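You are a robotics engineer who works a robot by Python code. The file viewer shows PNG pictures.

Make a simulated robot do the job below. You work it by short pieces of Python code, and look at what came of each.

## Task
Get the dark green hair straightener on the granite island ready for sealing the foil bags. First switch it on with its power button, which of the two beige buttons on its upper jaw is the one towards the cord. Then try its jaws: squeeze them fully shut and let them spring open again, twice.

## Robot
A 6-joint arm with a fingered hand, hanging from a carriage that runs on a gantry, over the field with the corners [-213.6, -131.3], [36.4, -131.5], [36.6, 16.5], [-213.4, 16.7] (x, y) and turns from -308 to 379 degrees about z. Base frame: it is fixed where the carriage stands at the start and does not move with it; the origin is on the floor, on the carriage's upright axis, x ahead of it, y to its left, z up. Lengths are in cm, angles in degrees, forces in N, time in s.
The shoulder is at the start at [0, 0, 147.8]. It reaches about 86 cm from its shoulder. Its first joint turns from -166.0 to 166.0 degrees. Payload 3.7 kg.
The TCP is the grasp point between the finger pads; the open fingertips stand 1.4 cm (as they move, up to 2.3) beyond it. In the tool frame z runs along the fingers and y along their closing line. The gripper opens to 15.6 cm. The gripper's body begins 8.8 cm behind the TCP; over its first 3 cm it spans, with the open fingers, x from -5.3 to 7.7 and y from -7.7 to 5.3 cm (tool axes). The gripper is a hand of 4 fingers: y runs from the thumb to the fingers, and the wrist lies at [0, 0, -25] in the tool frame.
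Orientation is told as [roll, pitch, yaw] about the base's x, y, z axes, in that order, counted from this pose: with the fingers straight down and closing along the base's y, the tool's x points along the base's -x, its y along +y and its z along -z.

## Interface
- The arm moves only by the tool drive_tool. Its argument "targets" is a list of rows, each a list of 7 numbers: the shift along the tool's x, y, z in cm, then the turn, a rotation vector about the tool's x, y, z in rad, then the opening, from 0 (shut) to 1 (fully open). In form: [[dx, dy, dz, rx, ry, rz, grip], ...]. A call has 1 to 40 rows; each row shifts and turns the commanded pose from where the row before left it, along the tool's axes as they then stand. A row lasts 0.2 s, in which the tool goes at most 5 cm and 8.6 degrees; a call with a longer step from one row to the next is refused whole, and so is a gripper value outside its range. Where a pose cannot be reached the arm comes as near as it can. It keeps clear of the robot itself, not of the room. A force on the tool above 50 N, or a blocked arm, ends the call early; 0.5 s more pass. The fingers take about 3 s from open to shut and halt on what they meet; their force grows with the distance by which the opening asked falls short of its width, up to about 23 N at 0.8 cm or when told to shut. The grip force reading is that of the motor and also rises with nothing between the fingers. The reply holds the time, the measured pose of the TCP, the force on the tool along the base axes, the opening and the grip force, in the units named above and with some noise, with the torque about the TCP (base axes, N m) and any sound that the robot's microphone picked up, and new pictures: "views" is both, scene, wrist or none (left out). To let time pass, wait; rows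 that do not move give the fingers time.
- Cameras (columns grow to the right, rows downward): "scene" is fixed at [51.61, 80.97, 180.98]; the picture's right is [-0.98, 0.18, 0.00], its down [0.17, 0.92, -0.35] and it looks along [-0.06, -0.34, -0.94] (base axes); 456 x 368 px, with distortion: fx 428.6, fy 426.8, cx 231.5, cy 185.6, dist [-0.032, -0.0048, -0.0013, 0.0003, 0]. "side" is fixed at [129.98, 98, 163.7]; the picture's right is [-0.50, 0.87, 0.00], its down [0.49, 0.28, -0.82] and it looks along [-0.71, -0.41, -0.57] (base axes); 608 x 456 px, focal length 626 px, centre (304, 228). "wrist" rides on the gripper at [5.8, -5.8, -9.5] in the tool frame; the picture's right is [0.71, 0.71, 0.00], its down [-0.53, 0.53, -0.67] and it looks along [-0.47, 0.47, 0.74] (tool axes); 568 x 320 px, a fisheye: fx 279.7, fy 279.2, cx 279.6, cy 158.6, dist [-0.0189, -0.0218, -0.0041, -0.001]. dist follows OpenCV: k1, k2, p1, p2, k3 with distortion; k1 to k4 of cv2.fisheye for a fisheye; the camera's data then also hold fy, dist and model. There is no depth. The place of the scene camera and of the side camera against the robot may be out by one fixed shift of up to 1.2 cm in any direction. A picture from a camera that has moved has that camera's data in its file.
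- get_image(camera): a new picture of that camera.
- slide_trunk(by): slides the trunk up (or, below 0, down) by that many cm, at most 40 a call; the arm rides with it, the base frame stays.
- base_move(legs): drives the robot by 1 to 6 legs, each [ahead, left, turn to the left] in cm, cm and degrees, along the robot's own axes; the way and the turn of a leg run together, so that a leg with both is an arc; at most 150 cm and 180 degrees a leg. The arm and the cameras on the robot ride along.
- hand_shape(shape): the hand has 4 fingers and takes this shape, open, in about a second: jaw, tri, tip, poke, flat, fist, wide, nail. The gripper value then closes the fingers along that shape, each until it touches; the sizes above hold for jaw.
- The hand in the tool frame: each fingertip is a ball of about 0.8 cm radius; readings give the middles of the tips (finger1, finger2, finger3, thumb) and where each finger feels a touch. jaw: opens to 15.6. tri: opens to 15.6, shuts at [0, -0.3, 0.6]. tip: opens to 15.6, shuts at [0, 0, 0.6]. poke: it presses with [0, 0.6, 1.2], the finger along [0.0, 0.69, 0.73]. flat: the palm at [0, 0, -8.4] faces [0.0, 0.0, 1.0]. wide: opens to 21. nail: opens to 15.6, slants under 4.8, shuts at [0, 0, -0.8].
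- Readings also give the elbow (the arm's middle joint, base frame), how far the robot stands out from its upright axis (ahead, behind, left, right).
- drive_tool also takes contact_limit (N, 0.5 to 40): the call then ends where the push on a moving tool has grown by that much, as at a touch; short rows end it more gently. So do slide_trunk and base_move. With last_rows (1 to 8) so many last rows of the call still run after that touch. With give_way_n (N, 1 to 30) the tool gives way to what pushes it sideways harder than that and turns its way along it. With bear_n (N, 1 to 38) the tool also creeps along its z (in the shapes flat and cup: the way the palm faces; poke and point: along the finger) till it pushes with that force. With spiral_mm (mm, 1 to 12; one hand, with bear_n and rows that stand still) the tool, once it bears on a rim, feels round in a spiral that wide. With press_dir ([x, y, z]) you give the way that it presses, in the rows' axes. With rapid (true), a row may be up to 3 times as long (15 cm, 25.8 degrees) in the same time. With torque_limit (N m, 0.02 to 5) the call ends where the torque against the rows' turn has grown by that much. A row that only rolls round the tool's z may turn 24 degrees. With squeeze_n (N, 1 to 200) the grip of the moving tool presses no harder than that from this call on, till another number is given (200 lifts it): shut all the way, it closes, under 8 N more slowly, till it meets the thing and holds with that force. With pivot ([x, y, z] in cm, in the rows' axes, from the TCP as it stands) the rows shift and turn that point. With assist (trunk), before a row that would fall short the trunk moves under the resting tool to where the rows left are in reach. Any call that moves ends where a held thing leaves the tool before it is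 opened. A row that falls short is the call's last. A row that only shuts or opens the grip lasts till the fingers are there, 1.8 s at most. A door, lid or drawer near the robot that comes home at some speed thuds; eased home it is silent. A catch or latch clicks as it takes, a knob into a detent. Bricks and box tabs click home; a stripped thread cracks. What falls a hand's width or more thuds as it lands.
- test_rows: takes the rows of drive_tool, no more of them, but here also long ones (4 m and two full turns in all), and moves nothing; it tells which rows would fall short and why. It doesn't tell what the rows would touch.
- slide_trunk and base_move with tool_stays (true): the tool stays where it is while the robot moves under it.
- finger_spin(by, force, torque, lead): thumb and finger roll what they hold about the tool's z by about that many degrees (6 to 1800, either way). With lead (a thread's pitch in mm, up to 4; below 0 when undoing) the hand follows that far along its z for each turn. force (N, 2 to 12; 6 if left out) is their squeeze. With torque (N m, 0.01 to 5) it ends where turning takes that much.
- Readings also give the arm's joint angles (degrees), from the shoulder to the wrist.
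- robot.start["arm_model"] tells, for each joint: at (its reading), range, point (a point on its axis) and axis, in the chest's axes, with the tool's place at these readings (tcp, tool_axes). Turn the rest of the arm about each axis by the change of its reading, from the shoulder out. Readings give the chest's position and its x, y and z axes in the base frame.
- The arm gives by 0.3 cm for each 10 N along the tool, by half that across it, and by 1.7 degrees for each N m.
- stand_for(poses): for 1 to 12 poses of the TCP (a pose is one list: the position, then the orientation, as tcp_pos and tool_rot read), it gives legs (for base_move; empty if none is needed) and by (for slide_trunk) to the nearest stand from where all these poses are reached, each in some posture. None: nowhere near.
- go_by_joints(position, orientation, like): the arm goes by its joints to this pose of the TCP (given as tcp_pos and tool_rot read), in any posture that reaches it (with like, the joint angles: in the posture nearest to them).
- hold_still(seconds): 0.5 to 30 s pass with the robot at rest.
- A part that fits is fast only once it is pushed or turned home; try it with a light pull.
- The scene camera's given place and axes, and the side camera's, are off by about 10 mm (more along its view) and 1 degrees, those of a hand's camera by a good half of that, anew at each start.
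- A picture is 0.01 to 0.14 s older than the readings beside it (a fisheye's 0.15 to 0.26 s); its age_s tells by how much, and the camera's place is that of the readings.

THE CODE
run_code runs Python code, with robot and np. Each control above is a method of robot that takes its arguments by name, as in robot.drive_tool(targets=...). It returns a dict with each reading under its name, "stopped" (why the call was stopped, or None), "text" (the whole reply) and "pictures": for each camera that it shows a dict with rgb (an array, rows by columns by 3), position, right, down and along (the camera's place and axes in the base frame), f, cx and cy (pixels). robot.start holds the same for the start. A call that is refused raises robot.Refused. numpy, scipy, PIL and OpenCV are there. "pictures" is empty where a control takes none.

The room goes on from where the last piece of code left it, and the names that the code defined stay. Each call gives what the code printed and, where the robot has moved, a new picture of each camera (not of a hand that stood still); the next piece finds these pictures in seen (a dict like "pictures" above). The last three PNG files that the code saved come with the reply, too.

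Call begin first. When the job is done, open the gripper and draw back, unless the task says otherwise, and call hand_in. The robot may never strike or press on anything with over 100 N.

Request:
begin()

```text
The code runs in /workdir/runs/start0.
time: 0.0
tcp_pos: [10.93, 49.51, 106.68]
tool_rot: [0.1, 0.0, 0.0]
contact_force: [0.6, 0.7, -0.7]
moment: [0.01, 0.01, 0.01]
opening: 15.6
grasp_force: 0.1
shape: jaw
fingertips: [[8.7, 0.0, 0.6], [0.02, 8.6, 0.56], [-8.6, 0.03, 0.67], [0.01, -8.6, 0.59]]
joint angles: [-77.5, 40.9, 0.0, 72.5, 0.0, -113.4, -12.4]
elbow: [5.53, 24.18, 124.64]
trunk travel left (down, up): [-54.5, 13.4]
robot x, y, heading: [-0.4, 0.24, 0.1]
stands out: [28.6, 9.4, 58.9, 9.4]
chest position: [0.06, 0.0, 147.8]
chest axes: [[1.0, 0.0, 0.0], [0.0, 1.0, 0.0], [0.0, 0.0, 1.0]]
at 0 s; pictures: scene, wrist, side
```

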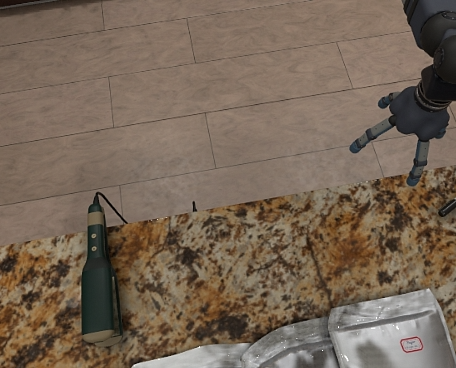

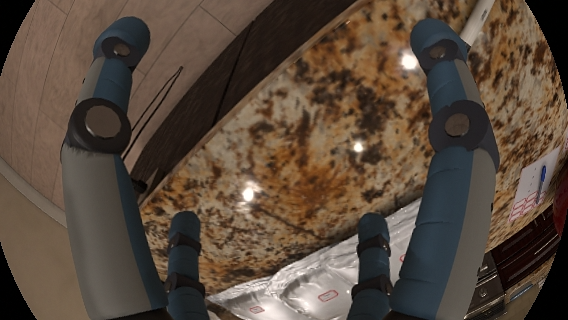

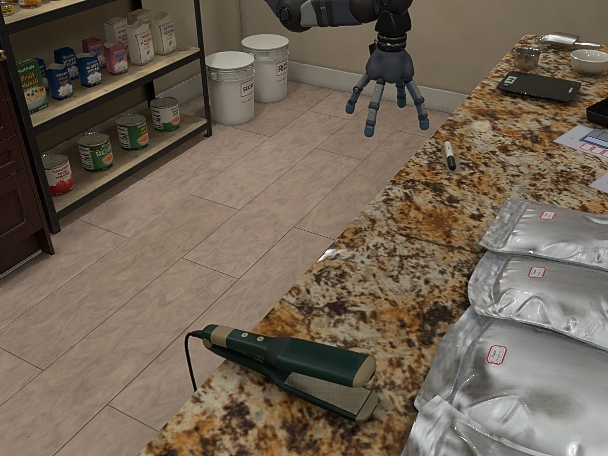

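```python
from PIL import Image
import cv2
s=robot.start
for k,v in s.items():
    if k not in('pictures',): print(k,':',v)
for k,p in s['pictures'].items():
    print(k,{a:b for a,b in p.items() if a!='rgb'})
def crop(p,box,sc,name):
    im=Image.fromarray(p['rgb']).crop(box); im=im.resize((im.width*sc,im.height*sc),Image.LANCZOS); im.save(name)
crop(s['pictures']['scene'],(50,170,170,368),5,'a.png')
crop(s['pictures']['side'],(170,300,400,440),5,'b.png')
```

```text
stopped : None
text : time: 0.0
tcp_pos: [10.93, 49.51, 106.68]
tool_rot: [0.1, 0.0, 0.0]
contact_force: [0.6, 0.7, -0.7]
moment: [0.01, 0.01, 0.01]
opening: 15.6
grasp_force: 0.1
shape: jaw
fingertips: [[8.7, 0.0, 0.6], [0.02, 8.6, 0.56], [-8.6, 0.03, 0.67], [0.01, -8.6, 0.59]]
joint angles: [-77.5, 40.9, 0.0, 72.5, 0.0, -113.4, -12.4]
elbow: [5.53, 24.18, 124.64]
trunk travel left (down, up): [-54.5, 13.4]
robot x, y, heading: [-0.4, 0.24, 0.1]
stands out: [28.6, 9.4, 58.9, 9.4]
chest position: [0.06, 0.0, 147.8]
chest axes: [[1.0, 0.0, 0.0], [0.0, 1.0, 0.0], [0.0, 0.0, 1.0]]
time : 0.0
tcp_pos : [10.93, 49.51, 106.68]
tool_rot : [0.1, 0.0, 0.0]
contact_force : [0.6, 0.7, -0.7]
moment : [0.01, 0.01, 0.01]
opening : 15.6
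grasp_force : 0.1
shape : jaw
fingertips : [[8.7, 0.0, 0.6], [0.02, 8.6, 0.56], [-8.6, 0.03, 0.67], [0.01, -8.6, 0.59]]
joint angles : [-77.5, 40.9, 0.0, 72.5, 0.0, -113.4, -12.4]
elbow : [5.53, 24.18, 124.64]
trunk travel left (down, up) : [-54.5, 13.4]
robot x, y, heading : [-0.4, 0.24, 0.1]
stands out : [28.6, 9.4, 58.9, 9.4]
chest position : [0.06, 0.0, 147.8]
chest axes : [[1.0, 0.0, 0.0], [0.0, 1.0, 0.0], [0.0, 0.0, 1.0]]
arm_model : {'at': [-77.54, 40.94, 0.0, 72.48, -0.04, -113.43, -12.42], 'range': [[-164.0, 164.0], [-66.0, 124.0], [0.0, 0.0], [2.0, 147.0], [-84.0, 84.0], [-115.0, 115.0], [-172.0, 172.0]], 'point': [[0.0, 0.0, 9.84], [0.0, 0.0, 0.0], [1.44, 6.51, -7.69], [5.37, 24.31, -23.34], [9.48, 42.91, -18.91], [10.92, 49.47, -16.0], [10.93, 49.46, -23.0]], 'axis': [[0.0, 0.0, -1.0], [0.9765, -0.2157, 0.0], [0.0, 0.0, 0.0], [0.9765, -0.2157, 0.0], [0.0858, 0.3882, -0.9176], [0.9766, -0.2152, 0.0003], [0.0002, -0.0001, -1.0]], 'slides': [False, False, False, False, False, False, False], 'tcp': [10.93, 49.46, -41.03], 'tool_axes': [[-1.0, 0.0001, -0.0002], [0.0001, 1.0, -0.0001], [0.0002, -0.0001, -1.0]]}
scene {'position': array([ 51.61,  80.97, 180.98]), 'right': array([-0.9839,  0.1786,  0.    ]), 'down': array([ 0.1673,  0.9215, -0.3504]), 'along': array([-0.0626, -0.3448, -0.9366]), 'f': 428.6, 'cx': 231.5, 'cy': 185.6, 'fy': 426.8, 'dist': array([-0.032 , -0.0048, -0.0013,  0.0003,  0.    ]), 'model': 'radial', 'age_s': 0.044}
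wrist {'position': array([  5.11,  43.59, 116.29]), 'right': array([-7.073e-01,  7.069e-01, -4.000e-04]), 'down': array([0.5257, 0.5264, 0.6682]), 'along': array([ 0.4725,  0.4725, -0.744 ]), 'f': 279.7, 'cx': 279.6, 'cy': 158.6, 'fy': 279.2, 'dist': array([-0.0189, -0.0218, -0.0041, -0.001 ]), 'model': 'fisheye', 'age_s': 0.168}
side {'position': array([129.98,  98.  , 163.7 ]), 'right': array([-0.4987,  0.8667,  0.    ]), 'down': array([ 0.4899,  0.2819, -0.8249]), 'along': array([-0.715 , -0.4114, -0.5653]), 'f': 626.4, 'cx': 304.0, 'cy': 228.0, 'age_s': 0.025}
at 0 s; pictures: a.png, b.png
```

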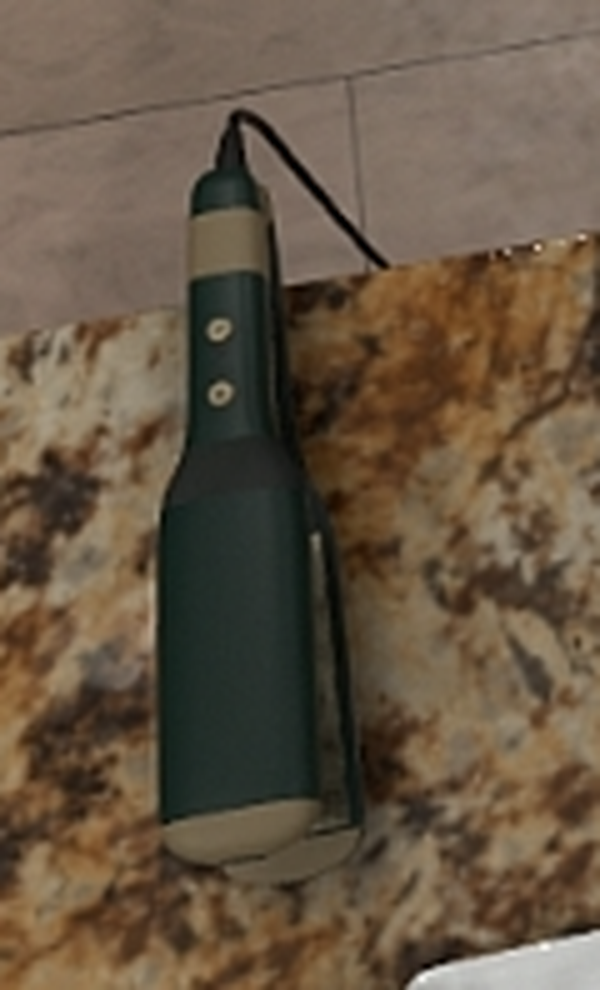

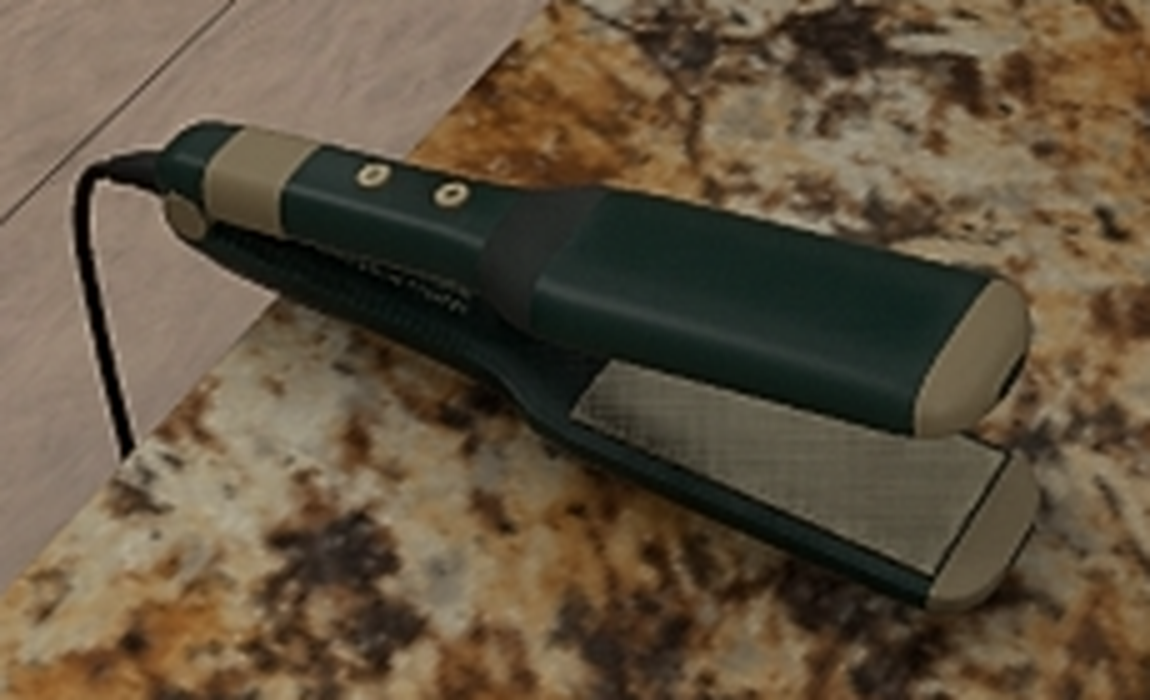

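```python
def ray(p,u,v):
    K=np.array([[p['f'],0,p['cx']],[0,p.get('fy',p['f']),p['cy']],[0,0,1.]])
    pt=np.array([[[u,v]]],float)
    if p.get('model')=='fisheye': n=cv2.fisheye.undistortPoints(pt,K,np.array(p['dist'],float))[0,0]
    elif 'dist' in p: n=cv2.undistortPoints(pt,K,np.array(p['dist'],float))[0,0]
    else: n=[(u-p['cx'])/p['f'],(v-p['cy'])/p['f']]
    d=n[0]*np.array(p['right'])+n[1]*np.array(p['down'])+np.array(p['along'])
    return np.array(p['position'],float),d/np.linalg.norm(d)
def proj(p,X):
    d=np.array(X,float)-p['position']; c=np.array([d@p['right'],d@p['down'],d@p['along']])
    K=np.array([[p['f'],0,p['cx']],[0,p.get('fy',p['f']),p['cy']],[0,0,1.]])
    if p.get('model')=='fisheye': return cv2.fisheye.projectPoints(c.reshape(1,1,3),np.zeros(3),np.zeros(3),K,np.array(p['dist'],float))[0][0,0]
    return cv2.projectPoints(c.reshape(1,3),np.zeros(3),np.zeros(3),K,np.array(p.get('dist',np.zeros(5)),float))[0][0,0]
def tri(rs):
    A=np.zeros((3,3));b=np.zeros(3)
    for o,d in rs:
        M=np.eye(3)-np.outer(d,d);A+=M;b+=M@o
    X=np.linalg.solve(A,b)
    return X,[round(float(np.linalg.norm(np.cross(X-o,d))),2) for o,d in rs]
def onz(r,z):
    o,d=r; return o+d*(z-o[2])/d[2]
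np.set_printoptions(precision=2,suppress=True)
P=s['pictures']
def A(x,y): return ray(P['scene'],50+x/5-.5,170+y/5-.5)
def B(x,y): return ray(P['side'],170+x/5-.5,300+y/5-.5)
for n,a,b in [('b1',(218,329),(374,175)),('b2',(220,393),(451,194)),('cord',(237,115),(100,168)),('cap_top -x',(318,802),(1000,280)),('captop +x',(162,828),(915,430)),('low -x',(360,828),(1010,452)),('toptip',(250,860),(1012,378))]:
    print(n,*tri([A(*a),B(*b)]))
for z in (88,90,92,94):
    print(z,[onz(ray(P['scene'],*q),z) for q in [(0,247),(170,216),(400,175)]],[onz(ray(P['side'],*q),z) for q in [(140,455),(280,300),(460,108)]])
```

```text
b1 [75.14 55.95 97.47] [0.16, 0.16]
b2 [75.1  58.71 97.99] [0.15, 0.15]
cord [75.07 44.85 92.38] [0.17, 0.17]
cap_top -x [ 72.11  74.98 100.11] [0.17, 0.17]
captop +x [77.82 75.04 99.73] [0.32, 0.32]
low -x [72.23 75.75 93.65] [0.19, 0.19]
toptip [74.82 76.57 99.65] [0.22, 0.22]
88 [array([98.63, 51.99, 88.  ]), array([60.38, 51.51, 88.  ]), array([ 5.98, 51.2 , 88.  ])] [array([94.34, 51.04, 88.  ]), array([56.63, 50.73, 88.  ]), array([-43.45,  51.61,  88.  ])]
90 [array([97.62, 52.61, 90.  ]), array([60.19, 52.14, 90.  ]), array([ 6.96, 51.84, 90.  ])] [array([95.28, 52.28, 90.  ]), array([58.57, 51.98, 90.  ]), array([-38.86,  52.84,  90.  ])]
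92 [array([96.61, 53.23, 92.  ]), array([60.  , 52.77, 92.  ]), array([ 7.94, 52.48, 92.  ])] [array([96.22, 53.52, 92.  ]), array([60.51, 53.23, 92.  ]), array([-34.28,  54.07,  92.  ])]
94 [array([95.6 , 53.86, 94.  ]), array([59.81, 53.41, 94.  ]), array([ 8.92, 53.12, 94.  ])] [array([97.16, 54.76, 94.  ]), array([62.45, 54.48, 94.  ]), array([-29.7 ,  55.29,  94.  ])]
at 0 s; pictures: none, as the robot has not moved
```

```python
from scipy.spatial.transform import Rotation as Rot
R0=np.diag([-1.,1,-1])
def Rof(rpy): return Rot.from_euler('xyz',rpy,degrees=True).as_matrix()@R0
def rpyof(R): return Rot.from_matrix(R@R0.T).as_euler('xyz',degrees=True)
def show(r,keys=('stopped','time','tcp_pos','tool_rot','contact_force','moment','opening','fingertips','joint angles','robot x, y, heading','chest position')):
    print({k:r.get(k) for k in keys})
r=robot.slide_trunk(by=8); show(r)
r=robot.base_move(legs=[[35,14,0]]); show(r)
r=robot.hand_shape(shape='poke'); print(r['text'])
```

```text
{'stopped': None, 'time': 1.5, 'tcp_pos': [10.96, 49.54, 114.76], 'tool_rot': [0.1, 0.0, 0.0], 'contact_force': [0.3, 0.0, 0.2], 'moment': [0.0, -0.01, -0.01], 'opening': 15.6, 'fingertips': [[8.7, 0.0, 0.6], [0.02, 8.6, 0.56], [-8.6, 0.03, 0.67], [0.01, -8.6, 0.59]], 'joint angles': [-77.5, 40.9, 0.0, 72.4, 0.0, -113.3, -12.4], 'robot x, y, heading': [-0.4, 0.24, 0.1], 'chest position': [0.01, 0.02, 155.91]}
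{'stopped': None, 'time': 4.0, 'tcp_pos': [46.12, 63.33, 114.85], 'tool_rot': [0.0, 0.0, -0.2], 'contact_force': [0.2, -0.5, 0.2], 'moment': [0.0, 0.03, -0.04], 'opening': 15.6, 'fingertips': [[8.7, 0.0, 0.6], [0.02, 8.6, 0.56], [-8.6, 0.03, 0.67], [0.01, -8.6, 0.59]], 'joint angles': [-77.5, 41.0, 0.0, 72.5, 0.0, -113.5, -12.4], 'robot x, y, heading': [34.76, 13.96, 0.1], 'chest position': [35.05, 13.84, 155.8]}
time: 5.6
tcp_pos: [46.26, 63.26, 114.74]
tool_rot: [0.0, 0.0, -0.2]
contact_force: [0.1, 0.8, -0.3]
moment: [0.01, -0.01, -0.01]
opening: 0.0
grasp_force: 0.0
shape: poke
fingertips: [[2.04, -0.02, -2.88], [-0.01, 2.24, -2.92], [-2.09, -0.03, -2.8], [-0.05, 0.24, 0.63]]
joint angles: [-77.5, 40.9, 0.0, 72.5, 0.0, -113.5, -12.4]
elbow: [40.48, 38.29, 132.22]
trunk travel left (down, up): [-62.5, 5.4]
robot x, y, heading: [34.81, 13.97, 0.1]
stands out: [28.6, 9.4, 57.7, 9.4]
chest position: [35.09, 13.85, 155.78]
chest axes: [[1.0, -0.0031, 0.0], [0.0031, 1.0, 0.0], [0.0, 0.0, 1.0]]
at 6 s; pictures: scene, wrist, side
```

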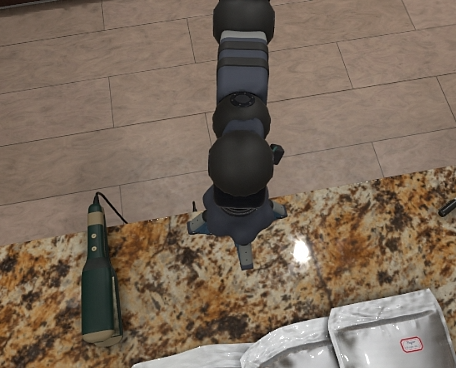

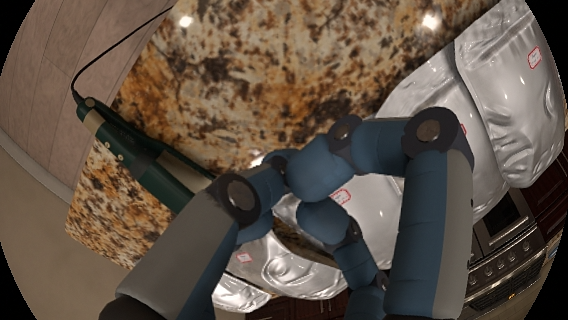

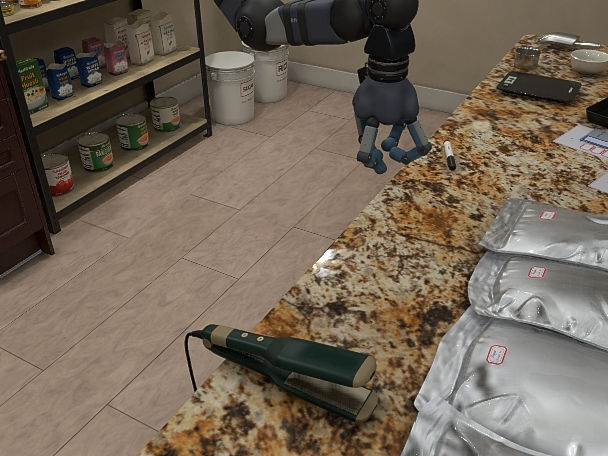

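```python
last=r
def mkrows(r,pos=None,rpy=None,step=3.0,astep=6.0,grip=0.0,n=None):
    p0=np.array(r['tcp_pos'],float);Ra=Rof(r['tool_rot'])
    p1=p0 if pos is None else np.array(pos,float)
    Rb=Ra if rpy is None else Rof(rpy)
    rv=Rot.from_matrix(Ra.T@Rb).as_rotvec()
    if n is None: n=max(1,int(np.ceil(np.linalg.norm(p1-p0)/step)),int(np.ceil(np.degrees(np.linalg.norm(rv))/astep)))
    rows=[];R=Ra.copy()
    for i in range(n):
        rows.append([*map(float,R.T@(p1-p0)/n),*map(float,rv/n),grip]);R=R@Rot.from_rotvec(rv/n).as_matrix()
    return rows
def go(pos=None,rpy=None,step=3.0,grip=0.0,n=None,**k):
    global last
    last=robot.drive_tool(targets=mkrows(last,pos,rpy,step,grip=grip,n=n),**k); show(last); return last
last=robot.base_move(legs=[[1.2,2.0,0]]); show(last)
print(robot.stand_for(poses=[[75,56,110,0,0,0],[75,56,97,0,0,0]]))
print(robot.test_rows(targets=mkrows(last,[72,54,112],[0,0,0]))['text'])
```

```text
{'stopped': None, 'time': 6.5, 'tcp_pos': [47.2, 65.28, 114.75], 'tool_rot': [0.0, 0.0, -0.2], 'contact_force': [0.8, 0.3, -0.5], 'moment': [0.0, 0.02, 0.01], 'opening': 0.0, 'fingertips': [[2.27, 0.03, -3.19], [-0.02, 2.3, -3.2], [-2.29, 0.0, -3.2], [0.05, 0.06, 0.61]], 'joint angles': [-77.5, 41.0, 0.0, 72.5, 0.0, -113.5, -12.4], 'robot x, y, heading': [36.52, 15.76, -0.2], 'chest position': [36.18, 15.92, 155.9]}
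{'stopped': None, 'text': 'legs: []\nby: -20.0', 'legs': [], 'by': -20.0, 'pictures': {}}
every row is in reach
fingertips at the last pose, as now bent (base frame): [[69.8, 54.1, 115.2], [72.1, 56.4, 115.2], [74.4, 54.1, 115.2], [72.1, 54.1, 111.4]]
at 7 s; pictures: scene, wrist, side
```

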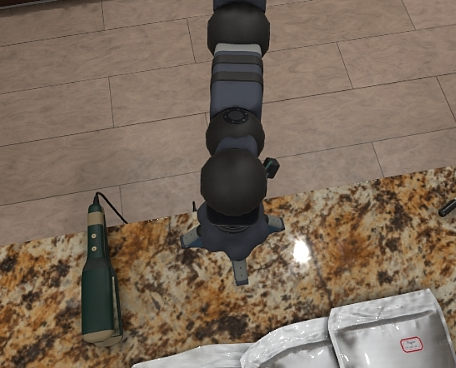

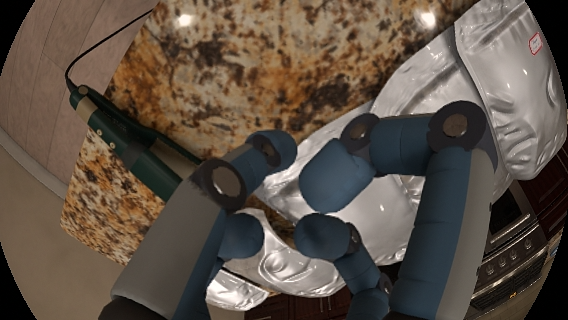

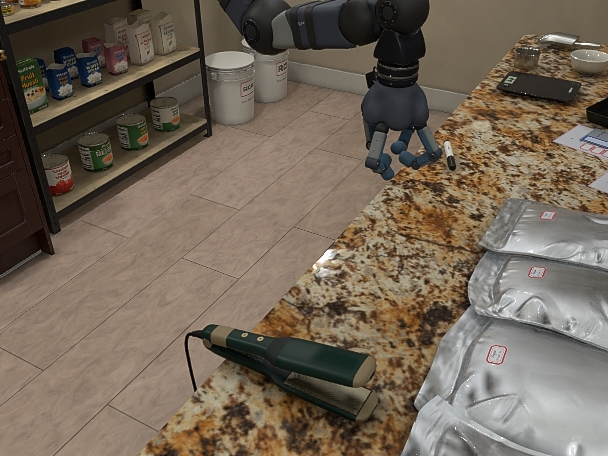

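```python
obs=[]
def snap():
    d={c:robot.get_image(camera=c)['pictures'][c] for c in ('wrist','side','scene')}
    d['r']=last; obs.append(d); return d
go([73,54,114],[0,0,0])
last=robot.slide_trunk(by=-12,tool_stays=True); show(last)
go([75,55,109],[0,0,0])
last=robot.hold_still(seconds=0.5); show(last)
d=snap()
crop(d['wrist'],(130,40,430,260),4,'a.png')
crop(d['side'],(170,200,400,440),4,'b.png')
print(proj(d['wrist'],[75.14,55.95,97.47]),proj(d['wrist'],[75.1,58.71,97.99]))
```

```text
{'stopped': None, 'time': 9.0, 'tcp_pos': [73.09, 54.07, 113.96], 'tool_rot': [0.0, 0.1, -0.1], 'contact_force': [-0.6, 0.9, 0.0], 'moment': [0.02, 0.02, 0.04], 'opening': 0.0, 'fingertips': [[2.27, 0.03, -3.19], [-0.02, 2.3, -3.2], [-2.29, 0.0, -3.2], [0.05, 0.06, 0.61]], 'joint angles': [-46.2, 45.6, 0.0, 61.6, 0.2, -107.2, -44.1], 'robot x, y, heading': [36.51, 15.74, -0.2], 'chest position': [36.16, 15.91, 155.9]}
{'stopped': None, 'time': 10.2, 'tcp_pos': [73.12, 54.08, 114.0], 'tool_rot': [0.0, 0.0, -0.2], 'contact_force': [-0.3, 0.7, 0.6], 'moment': [-0.01, 0.02, 0.01], 'opening': 0.0, 'fingertips': [[2.27, 0.03, -3.19], [-0.02, 2.3, -3.2], [-2.29, 0.0, -3.2], [0.05, 0.06, 0.61]], 'joint angles': [-46.2, 47.5, 0.0, 66.5, 0.0, -114.0, -43.8], 'robot x, y, heading': [36.52, 15.74, -0.2], 'chest position': [36.32, 15.86, 151.7]}
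{'stopped': None, 'time': 11.1, 'tcp_pos': [74.98, 55.03, 109.04], 'tool_rot': [-0.2, 0.2, 0.2], 'contact_force': [-0.8, -0.5, 1.5], 'moment': [0.0, -0.03, -0.02], 'opening': 0.0, 'fingertips': [[2.27, 0.03, -3.19], [-0.02, 2.3, -3.2], [-2.29, 0.0, -3.2], [0.05, 0.06, 0.61]], 'joint angles': [-45.4, 50.3, 0.0, 49.9, 0.0, -100.4, -45.1], 'robot x, y, heading': [36.51, 15.74, -0.2], 'chest position': [36.31, 15.86, 151.71]}
{'stopped': None, 'time': 11.6, 'tcp_pos': [74.97, 55.0, 109.02], 'tool_rot': [-0.1, 0.1, 0.2], 'contact_force': [-0.2, -0.4, -0.5], 'moment': [0.01, -0.02, 0.02], 'opening': 0.0, 'fingertips': [[2.27, 0.03, -3.19], [-0.02, 2.3, -3.2], [-2.29, 0.0, -3.2], [0.05, 0.06, 0.61]], 'joint angles': [-45.4, 50.1, 0.0, 50.3, -0.1, -100.4, -45.0], 'robot x, y, heading': [36.52, 15.74, -0.2], 'chest position': [36.32, 15.86, 151.7]}
[286.72  68.89] [310.13  92.75]
at 12 s; pictures: scene, wrist, side, a.png, b.png
```

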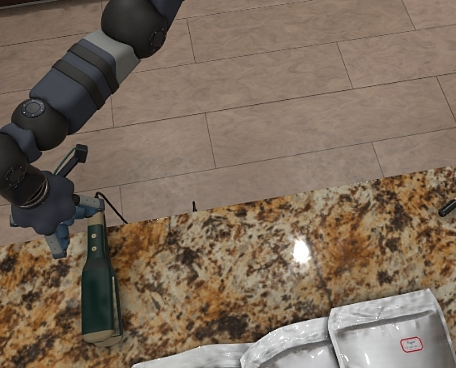

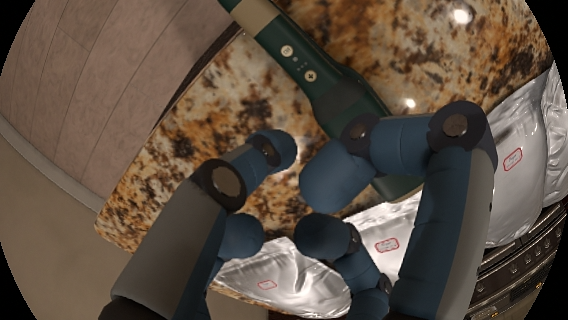

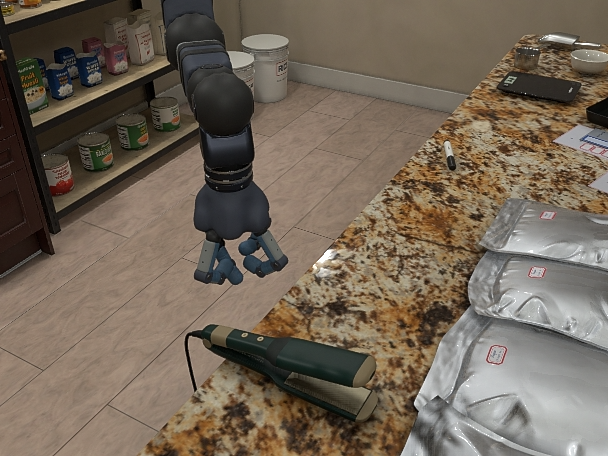

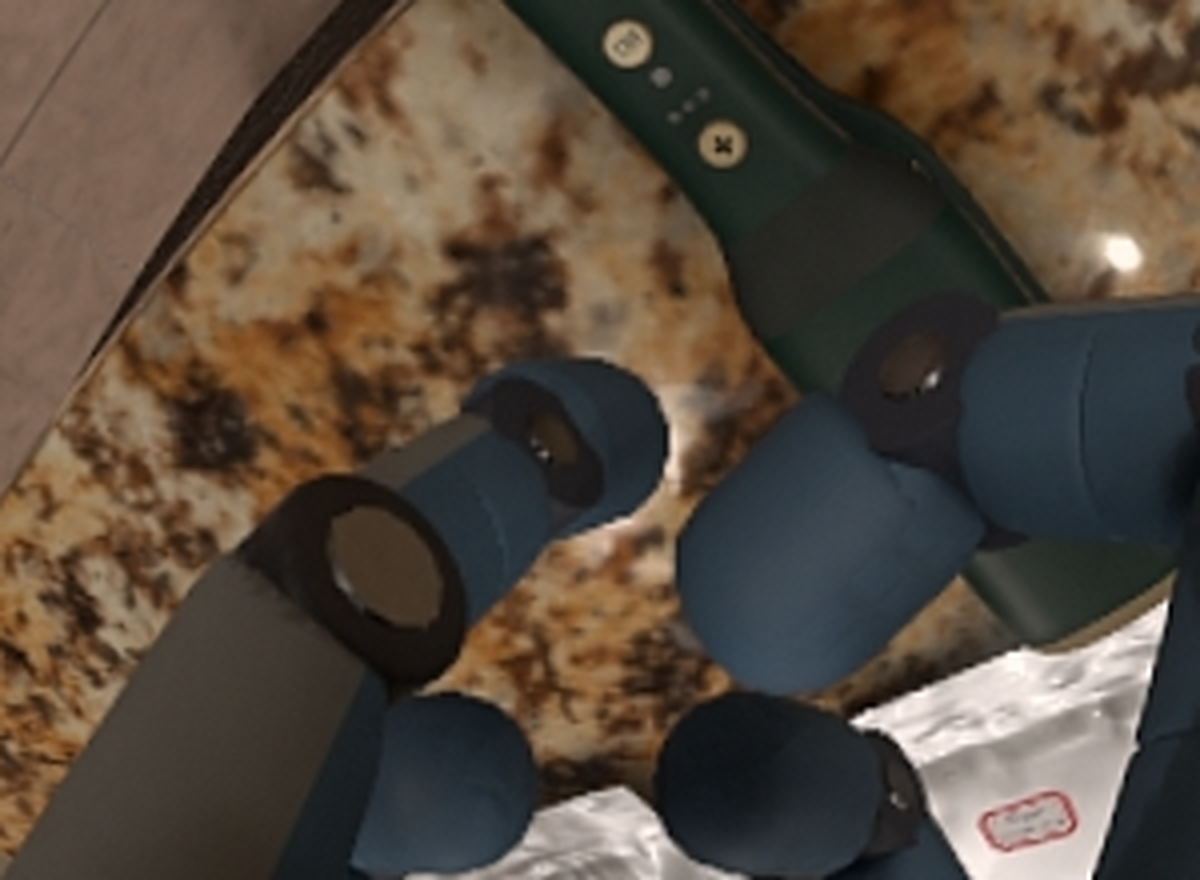

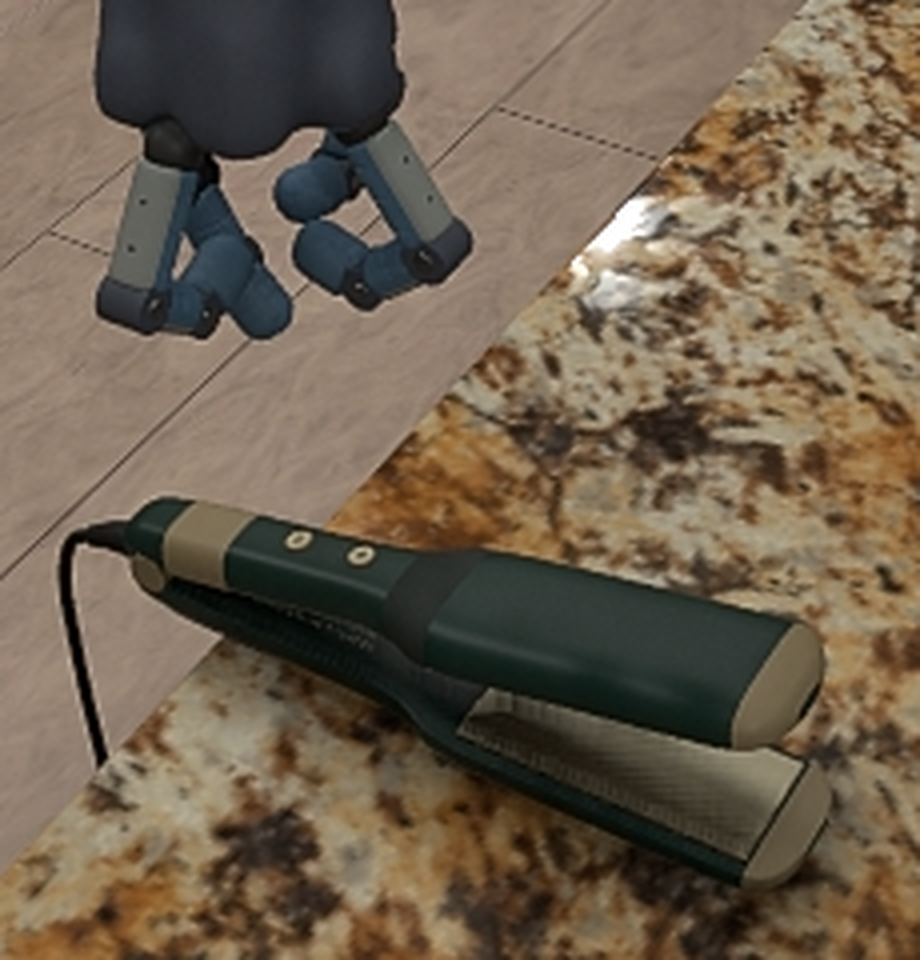

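```python
print(proj(d['side'],np.array(last['tcp_pos'])+Rof(last['tool_rot'])@np.array(last['fingertips'][3])), 'seen 235.8,277.8')
print(proj(d['wrist'],np.array(last['tcp_pos'])+Rof(last['tool_rot'])@np.array(last['fingertips'][3])))
for p in ([71,51.5,106],[75,52,104],[78,55,105]):
    go(p,[0,0,0]); last=robot.hold_still(seconds=0.6); snap()
ims=[o['wrist']['rgb'] for o in obs]
Image.fromarray(np.vstack([np.hstack(ims[:2]),np.hstack(ims[2:4])])).save('a.png')
```

```text
[234.77 274.32] seen 235.8,277.8
[281.64 146.16]
{'stopped': None, 'time': 12.6, 'tcp_pos': [70.98, 51.54, 106.04], 'tool_rot': [0.2, -0.2, 0.0], 'contact_force': [-0.6, 0.0, -0.2], 'moment': [-0.02, 0.01, 0.01], 'opening': 0.0, 'fingertips': [[2.27, 0.03, -3.19], [-0.02, 2.3, -3.2], [-2.29, 0.0, -3.2], [0.05, 0.06, 0.61]], 'joint angles': [-45.9, 37.0, 0.0, 69.6, -0.1, -106.4, -44.2], 'robot x, y, heading': [36.52, 15.74, -0.2], 'chest position': [36.32, 15.87, 151.71]}
{'stopped': None, 'time': 13.9, 'tcp_pos': [75.1, 51.96, 104.0], 'tool_rot': [0.1, 0.0, 0.0], 'contact_force': [0.3, -0.2, 0.1], 'moment': [-0.01, -0.02, -0.02], 'opening': 0.0, 'fingertips': [[2.27, 0.03, -3.19], [-0.02, 2.3, -3.2], [-2.29, 0.0, -3.2], [0.05, 0.06, 0.61]], 'joint angles': [-43.1, 44.3, 0.0, 51.2, 0.3, -95.6, -47.4], 'robot x, y, heading': [36.51, 15.74, -0.2], 'chest position': [36.3, 15.86, 151.7]}
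{'stopped': None, 'time': 15.6, 'tcp_pos': [77.83, 54.97, 104.82], 'tool_rot': [0.1, -0.1, 0.0], 'contact_force': [-0.6, -0.3, -0.3], 'moment': [0.03, 0.0, 0.05], 'opening': 0.0, 'fingertips': [[2.27, 0.03, -3.19], [-0.02, 2.3, -3.2], [-2.29, 0.0, -3.2], [0.05, 0.06, 0.61]], 'joint angles': [-43.3, 63.4, 0.0, 13.2, -0.1, -76.4, -46.8], 'robot x, y, heading': [36.51, 15.74, -0.2], 'chest position': [36.11, 15.89, 151.67]}
at 16 s; pictures: scene, wrist, side, a.png
```

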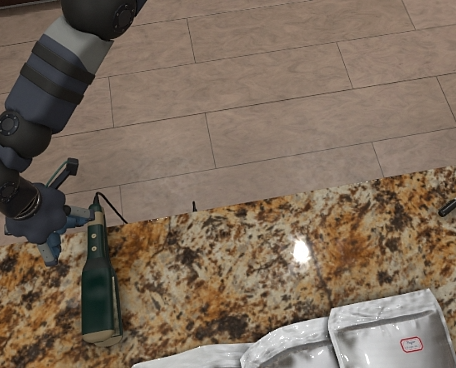

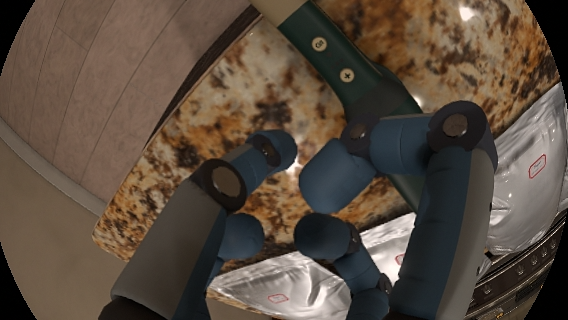

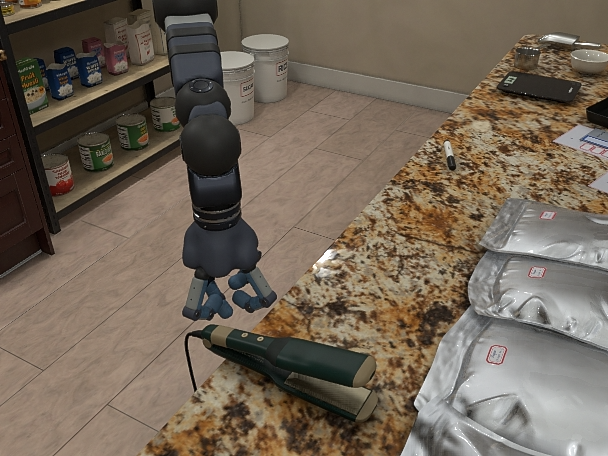

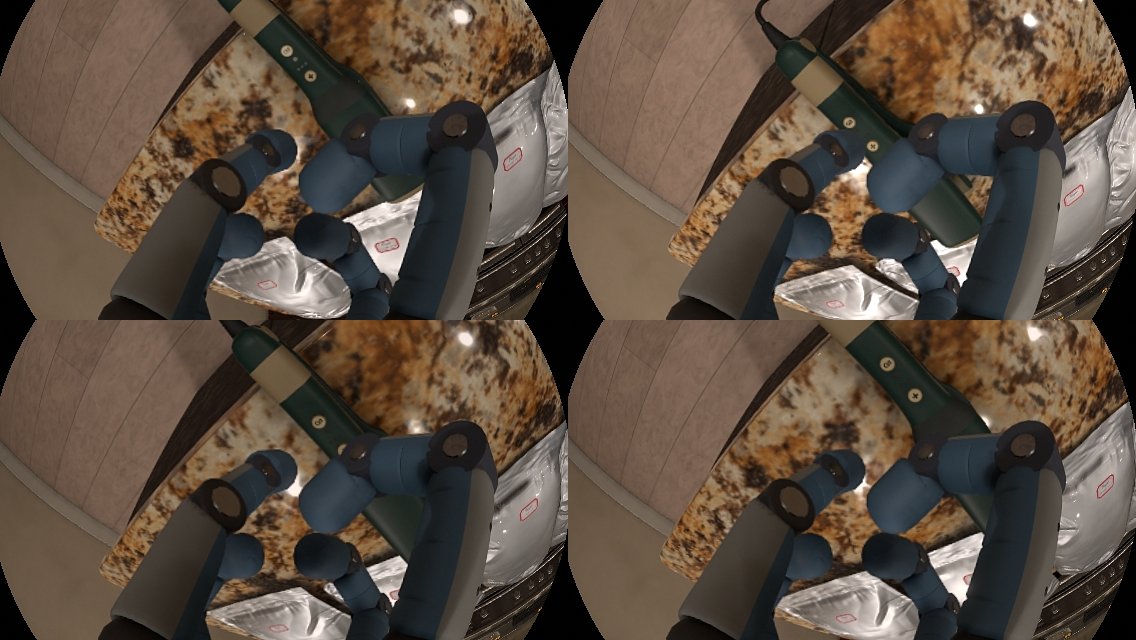

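```python
def cen(p,u,v,r=9):
    im=p['rgb'].astype(float);u=int(u);v=int(v)
    sub=im[v-r:v+r+1,u-r:u+r+1,0]
    m=(sub>85).astype(np.uint8)
    cs,_=cv2.findContours(m,cv2.RETR_EXTERNAL,cv2.CHAIN_APPROX_NONE)
    c=max(cs,key=cv2.contourArea);h=cv2.convexHull(c);M=cv2.moments(h)
    return u-r+M['m10']/M['m00'],v-r+M['m01']/M['m00'],2*np.sqrt(M['m00']/np.pi)+1
g1=[(286,50),(281,122),(319,101),(319,44)]
g2=[(310,76),(304,146),None,(347,75)]
c1=[cen(o['wrist'],*g) for o,g in zip(obs,g1)];print(np.array(c1))
X1,e=tri([ray(o['wrist'],*c[:2]) for o,c in zip(obs,c1)]);print(X1,e)
X2,e=tri([ray(o['wrist'],*cen(o['wrist'],*g)[:2]) for o,g in zip(obs,g2) if g]);print(X2,e)
print(tri([ray(o['wrist'],*c[:2]) for o,c in zip(obs,c1)]+[B(374,175)]))
tiles=[]
for o in obs:
    q=proj(o['side'],np.array(o['r']['tcp_pos'])+Rof(o['r']['tool_rot'])@np.array(o['r']['fingertips'][3]))
    u,v=int(q[0]),int(q[1]);t=cv2.resize(o['side']['rgb'][v-20:v+20,u-20:u+20],None,fx=8,fy=8,interpolation=cv2.INTER_CUBIC)
    cv2.circle(t,(int((q[0]-u+20.5)*8),int((q[1]-v+20.5)*8)),int(0.8*626/88*8),(255,0,0),1);tiles.append(t);print(q)
Image.fromarray(np.hstack(tiles)).save('a.png')
o=obs[1];q=proj(o['wrist'],np.array(o['r']['tcp_pos'])+Rof(o['r']['tool_rot'])@np.array(o['r']['fingertips'][3]))
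t=cv2.resize(o['wrist']['rgb'][90:190,230:330],None,fx=8,fy=8,interpolation=cv2.INTER_CUBIC)
cv2.circle(t,(int((q[0]-230+.5)*8),int((q[1]-90+.5)*8)),int(0.8*280/13*8),(255,0,0),1);Image.fromarray(t).save('b.png');print(q)
```

```text
[[286.53  50.57  12.2 ]
 [280.83 122.15  12.08]
 [318.35 101.64  13.33]
 [318.88  43.58  14.47]]
[74.45 55.1  96.33] [0.15, 0.06, 0.04, 0.09]
[74.44 57.95 96.99] [0.14, 0.04, 0.1]
(array([74.41, 55.18, 96.3 ]), [0.13, 0.1, 0.12, 0.14, 0.31])
[234.77 274.32]
[232.5  268.34]
[219.22 295.04]
[224.77 308.43]
[282.03 144.49]
at 16 s; pictures: a.png, b.png
```

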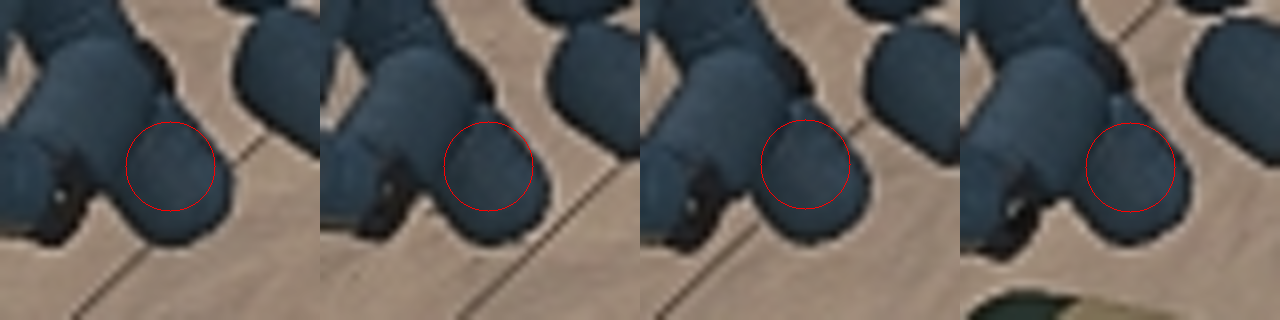

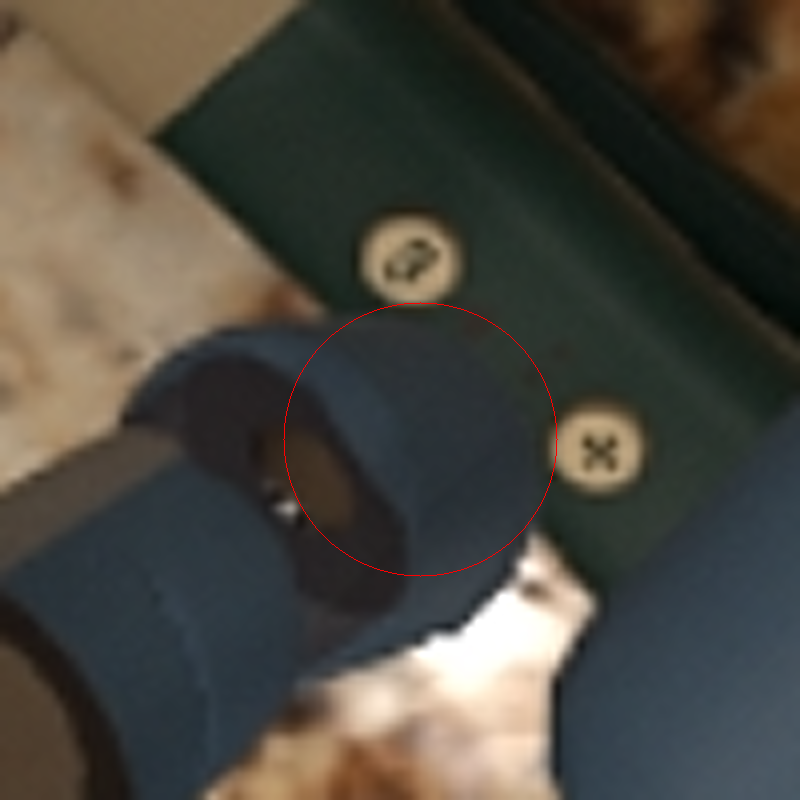

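```python
rs=[ray(o['wrist'],c[0]+5,c[1]-3.5) for o,c in zip(obs,c1)]
print(tri(rs)); print(tri(rs+[ray(P['side'],244.3-.6,334.5-3)]*3))
go([74.3,55.0,105],[0,0,0])
last=robot.slide_trunk(by=-6,tool_stays=True); show(last)
last=robot.slide_trunk(by=-5.5); show(last)
last=robot.hold_still(seconds=0.6); show(last)
def view(nm=('a.png','b.png')):
    d=snap()
    crop(d['wrist'],(200,60,380,220),6,nm[0])
    crop(d['side'],(170,270,400,440),5,nm[1]); return d
d=view()
```

```text
(array([74.02, 55.23, 96.12]), [0.2, 0.07, 0.06, 0.12])
(array([73.9 , 55.08, 96.53]), [0.16, 0.04, 0.11, 0.19, 0.03, 0.03, 0.03])
{'stopped': None, 'time': 16.9, 'tcp_pos': [76.99, 55.13, 104.96], 'tool_rot': [-0.3, 0.5, -0.1], 'contact_force': [0.4, 0.1, 1.2], 'moment': [0.0, 0.01, -0.01], 'opening': 0.0, 'fingertips': [[2.27, 0.03, -3.19], [-0.02, 2.3, -3.2], [-2.29, 0.0, -3.2], [0.05, 0.06, 0.61]], 'joint angles': [-44.0, 68.2, 0.0, 2.5, -0.2, -71.2, -46.0], 'robot x, y, heading': [36.52, 15.74, -0.2], 'chest position': [36.23, 15.9, 151.46]}
{'stopped': None, 'time': 17.6, 'tcp_pos': [76.98, 55.12, 104.83], 'tool_rot': [-0.3, 0.5, -0.1], 'contact_force': [0.2, -0.1, 0.8], 'moment': [0.0, -0.02, 0.01], 'opening': 0.0, 'fingertips': [[2.27, 0.03, -3.19], [-0.02, 2.3, -3.2], [-2.29, 0.0, -3.2], [0.05, 0.06, 0.61]], 'joint angles': [-44.1, 68.7, 0.0, 2.1, -0.2, -71.2, -45.9], 'robot x, y, heading': [36.52, 15.74, -0.2], 'chest position': [36.31, 15.85, 151.11]}
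{'stopped': None, 'time': 18.8, 'tcp_pos': [77.0, 55.19, 99.41], 'tool_rot': [-0.3, 0.5, -0.1], 'contact_force': [-0.4, 0.2, 0.1], 'moment': [-0.01, -0.01, -0.02], 'opening': 0.0, 'fingertips': [[2.27, 0.03, -3.19], [-0.02, 2.3, -3.2], [-2.29, 0.0, -3.2], [0.05, 0.06, 0.61]], 'joint angles': [-44.0, 68.2, 0.0, 2.9, -0.1, -71.6, -46.0], 'robot x, y, heading': [36.52, 15.74, -0.2], 'chest position': [36.26, 15.93, 145.7]}
{'stopped': None, 'time': 19.4, 'tcp_pos': [76.99, 55.17, 99.37], 'tool_rot': [-0.3, 0.5, -0.1], 'contact_force': [-0.2, 0.0, 0.4], 'moment': [0.03, -0.01, 0.01], 'opening': 0.0, 'fingertips': [[2.27, 0.03, -3.19], [-0.02, 2.3, -3.2], [-2.29, 0.0, -3.2], [0.05, 0.06, 0.61]], 'joint angles': [-44.0, 68.2, 0.0, 3.0, -0.1, -71.7, -46.0], 'robot x, y, heading': [36.52, 15.74, -0.2], 'chest position': [36.27, 15.93, 145.7]}
at 19 s; pictures: scene, wrist, side, a.png, b.png
```

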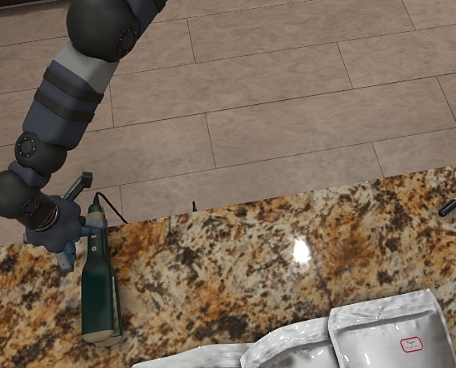

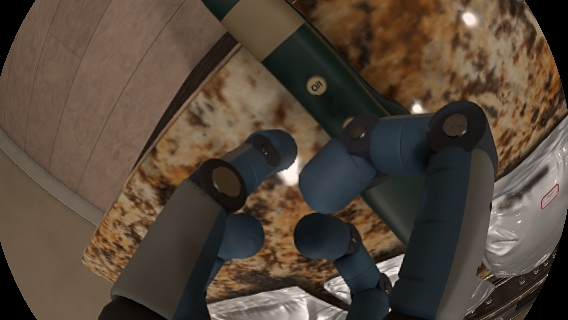

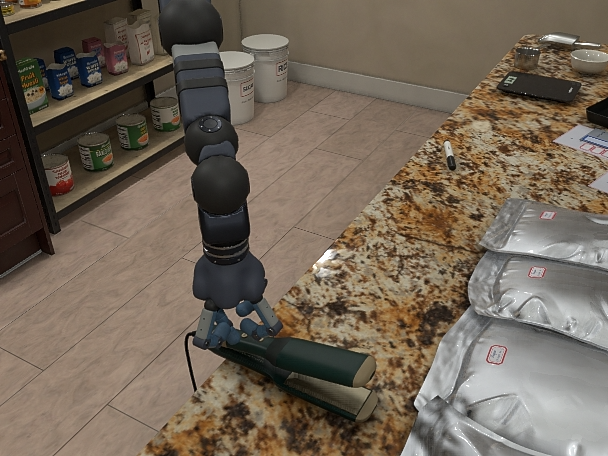

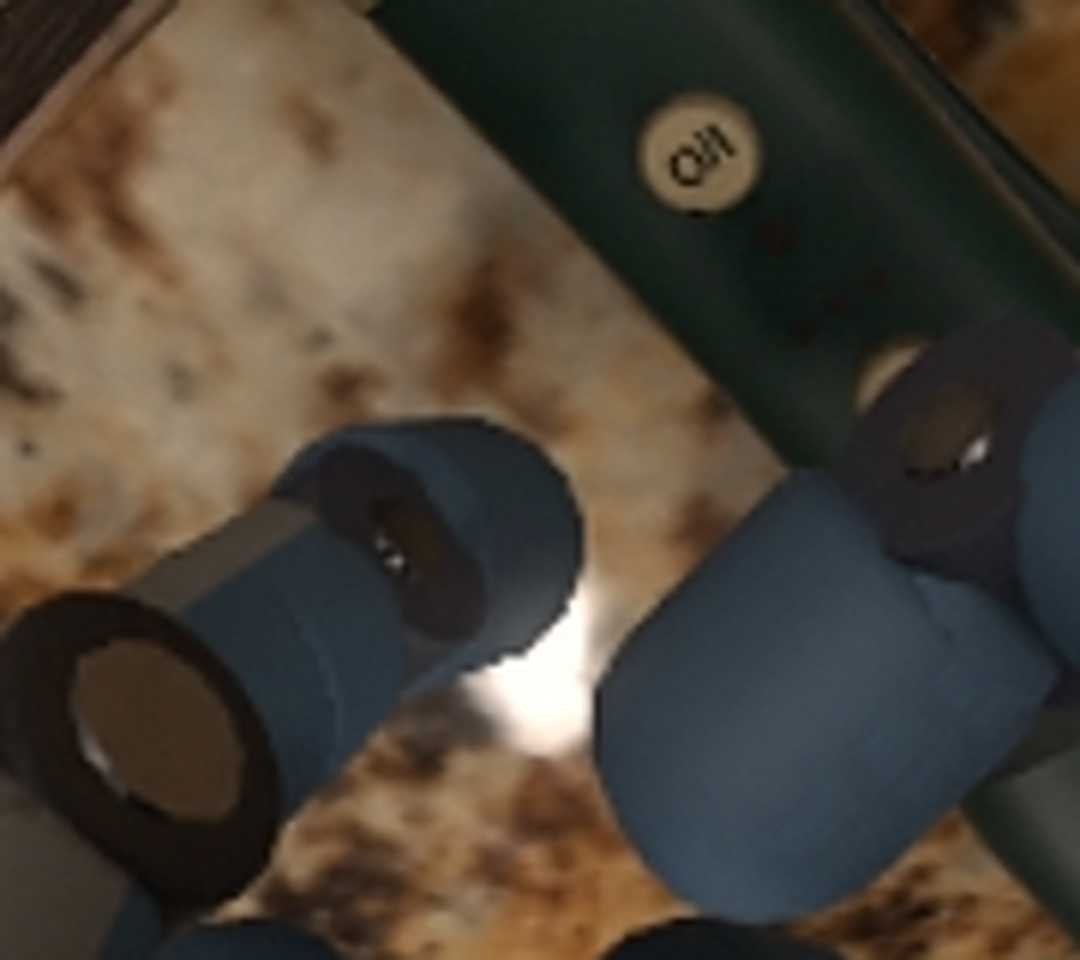

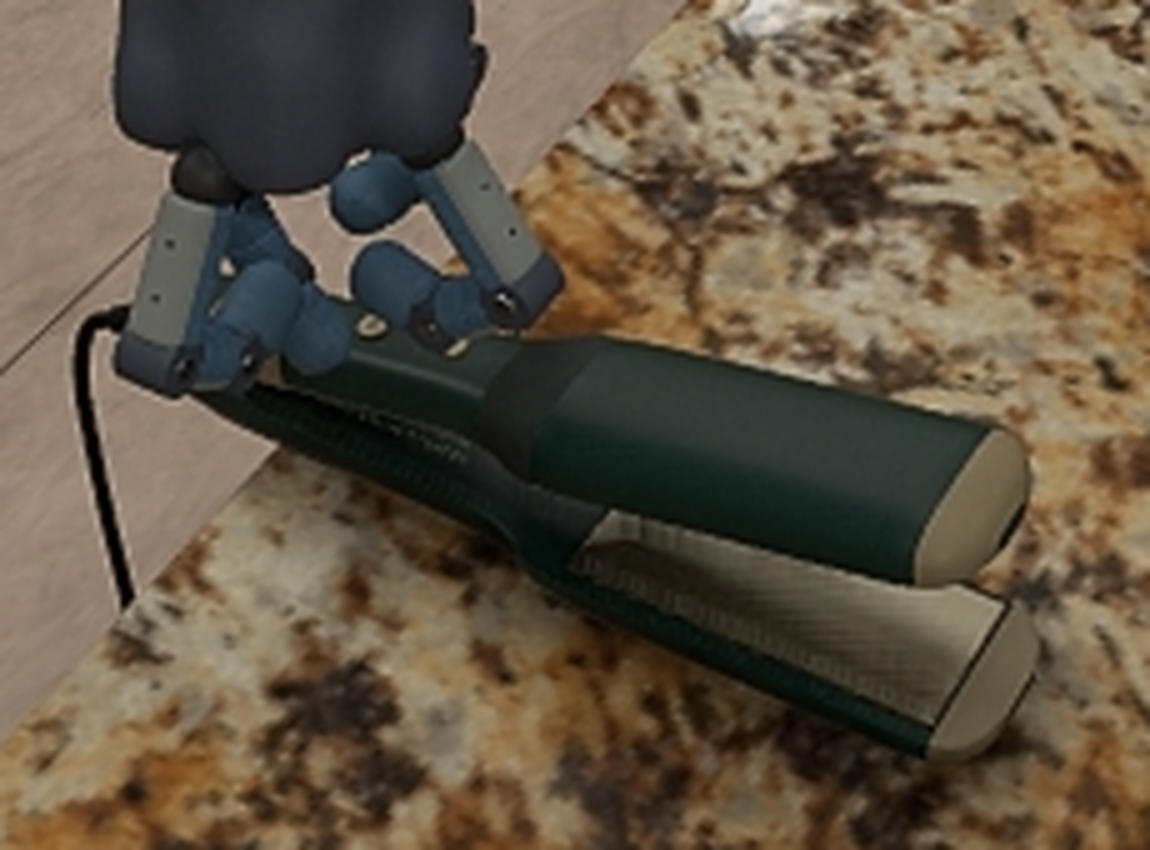

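```python
c5=cen(d['wrist'],316,85,13);print(c5)
c1.append(c5)
print(tri([ray(o['wrist'],*c[:2]) for o,c in zip(obs,c1)]))
last=robot.slide_trunk(by=9); show(last)
try:
    last=robot.go_by_joints(position=[74,54.5,112],orientation=[0,0,0],like=[-45,48,0,58,0,-106,-45]); show(last)
except robot.Refused as e: print(e)
```

```text
(316.0239043824701, 85.4780876494024, np.float64(18.876888032555495))
(array([74.49, 55.12, 96.27]), [0.18, 0.06, 0.02, 0.06, 0.12])
{'stopped': None, 'time': 21.0, 'tcp_pos': [77.04, 55.18, 108.39], 'tool_rot': [-0.3, 0.5, -0.1], 'contact_force': [0.2, -0.4, 0.5], 'moment': [0.0, 0.03, 0.02], 'opening': 0.0, 'fingertips': [[2.27, 0.03, -3.19], [-0.02, 2.3, -3.2], [-2.29, 0.0, -3.2], [0.05, 0.06, 0.61]], 'joint angles': [-44.0, 68.7, 0.0, 2.2, -0.3, -71.4, -45.9], 'robot x, y, heading': [36.52, 15.74, -0.2], 'chest position': [36.29, 15.87, 154.39]}
{'stopped': None, 'time': 23.1, 'tcp_pos': [73.94, 54.48, 112.0], 'tool_rot': [0.3, 0.2, -0.1], 'contact_force': [0.8, 0.1, 1.0], 'moment': [0.03, -0.01, -0.01], 'opening': 0.0, 'fingertips': [[2.27, 0.03, -3.19], [-0.02, 2.3, -3.2], [-2.29, 0.0, -3.2], [0.05, 0.06, 0.61]], 'joint angles': [-45.9, 47.4, 0.0, 56.6, 1.0, -104.0, -45.3], 'robot x, y, heading': [36.52, 15.74, -0.2], 'chest position': [36.28, 15.87, 154.38]}
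at 23 s; pictures: scene, wrist, side
```

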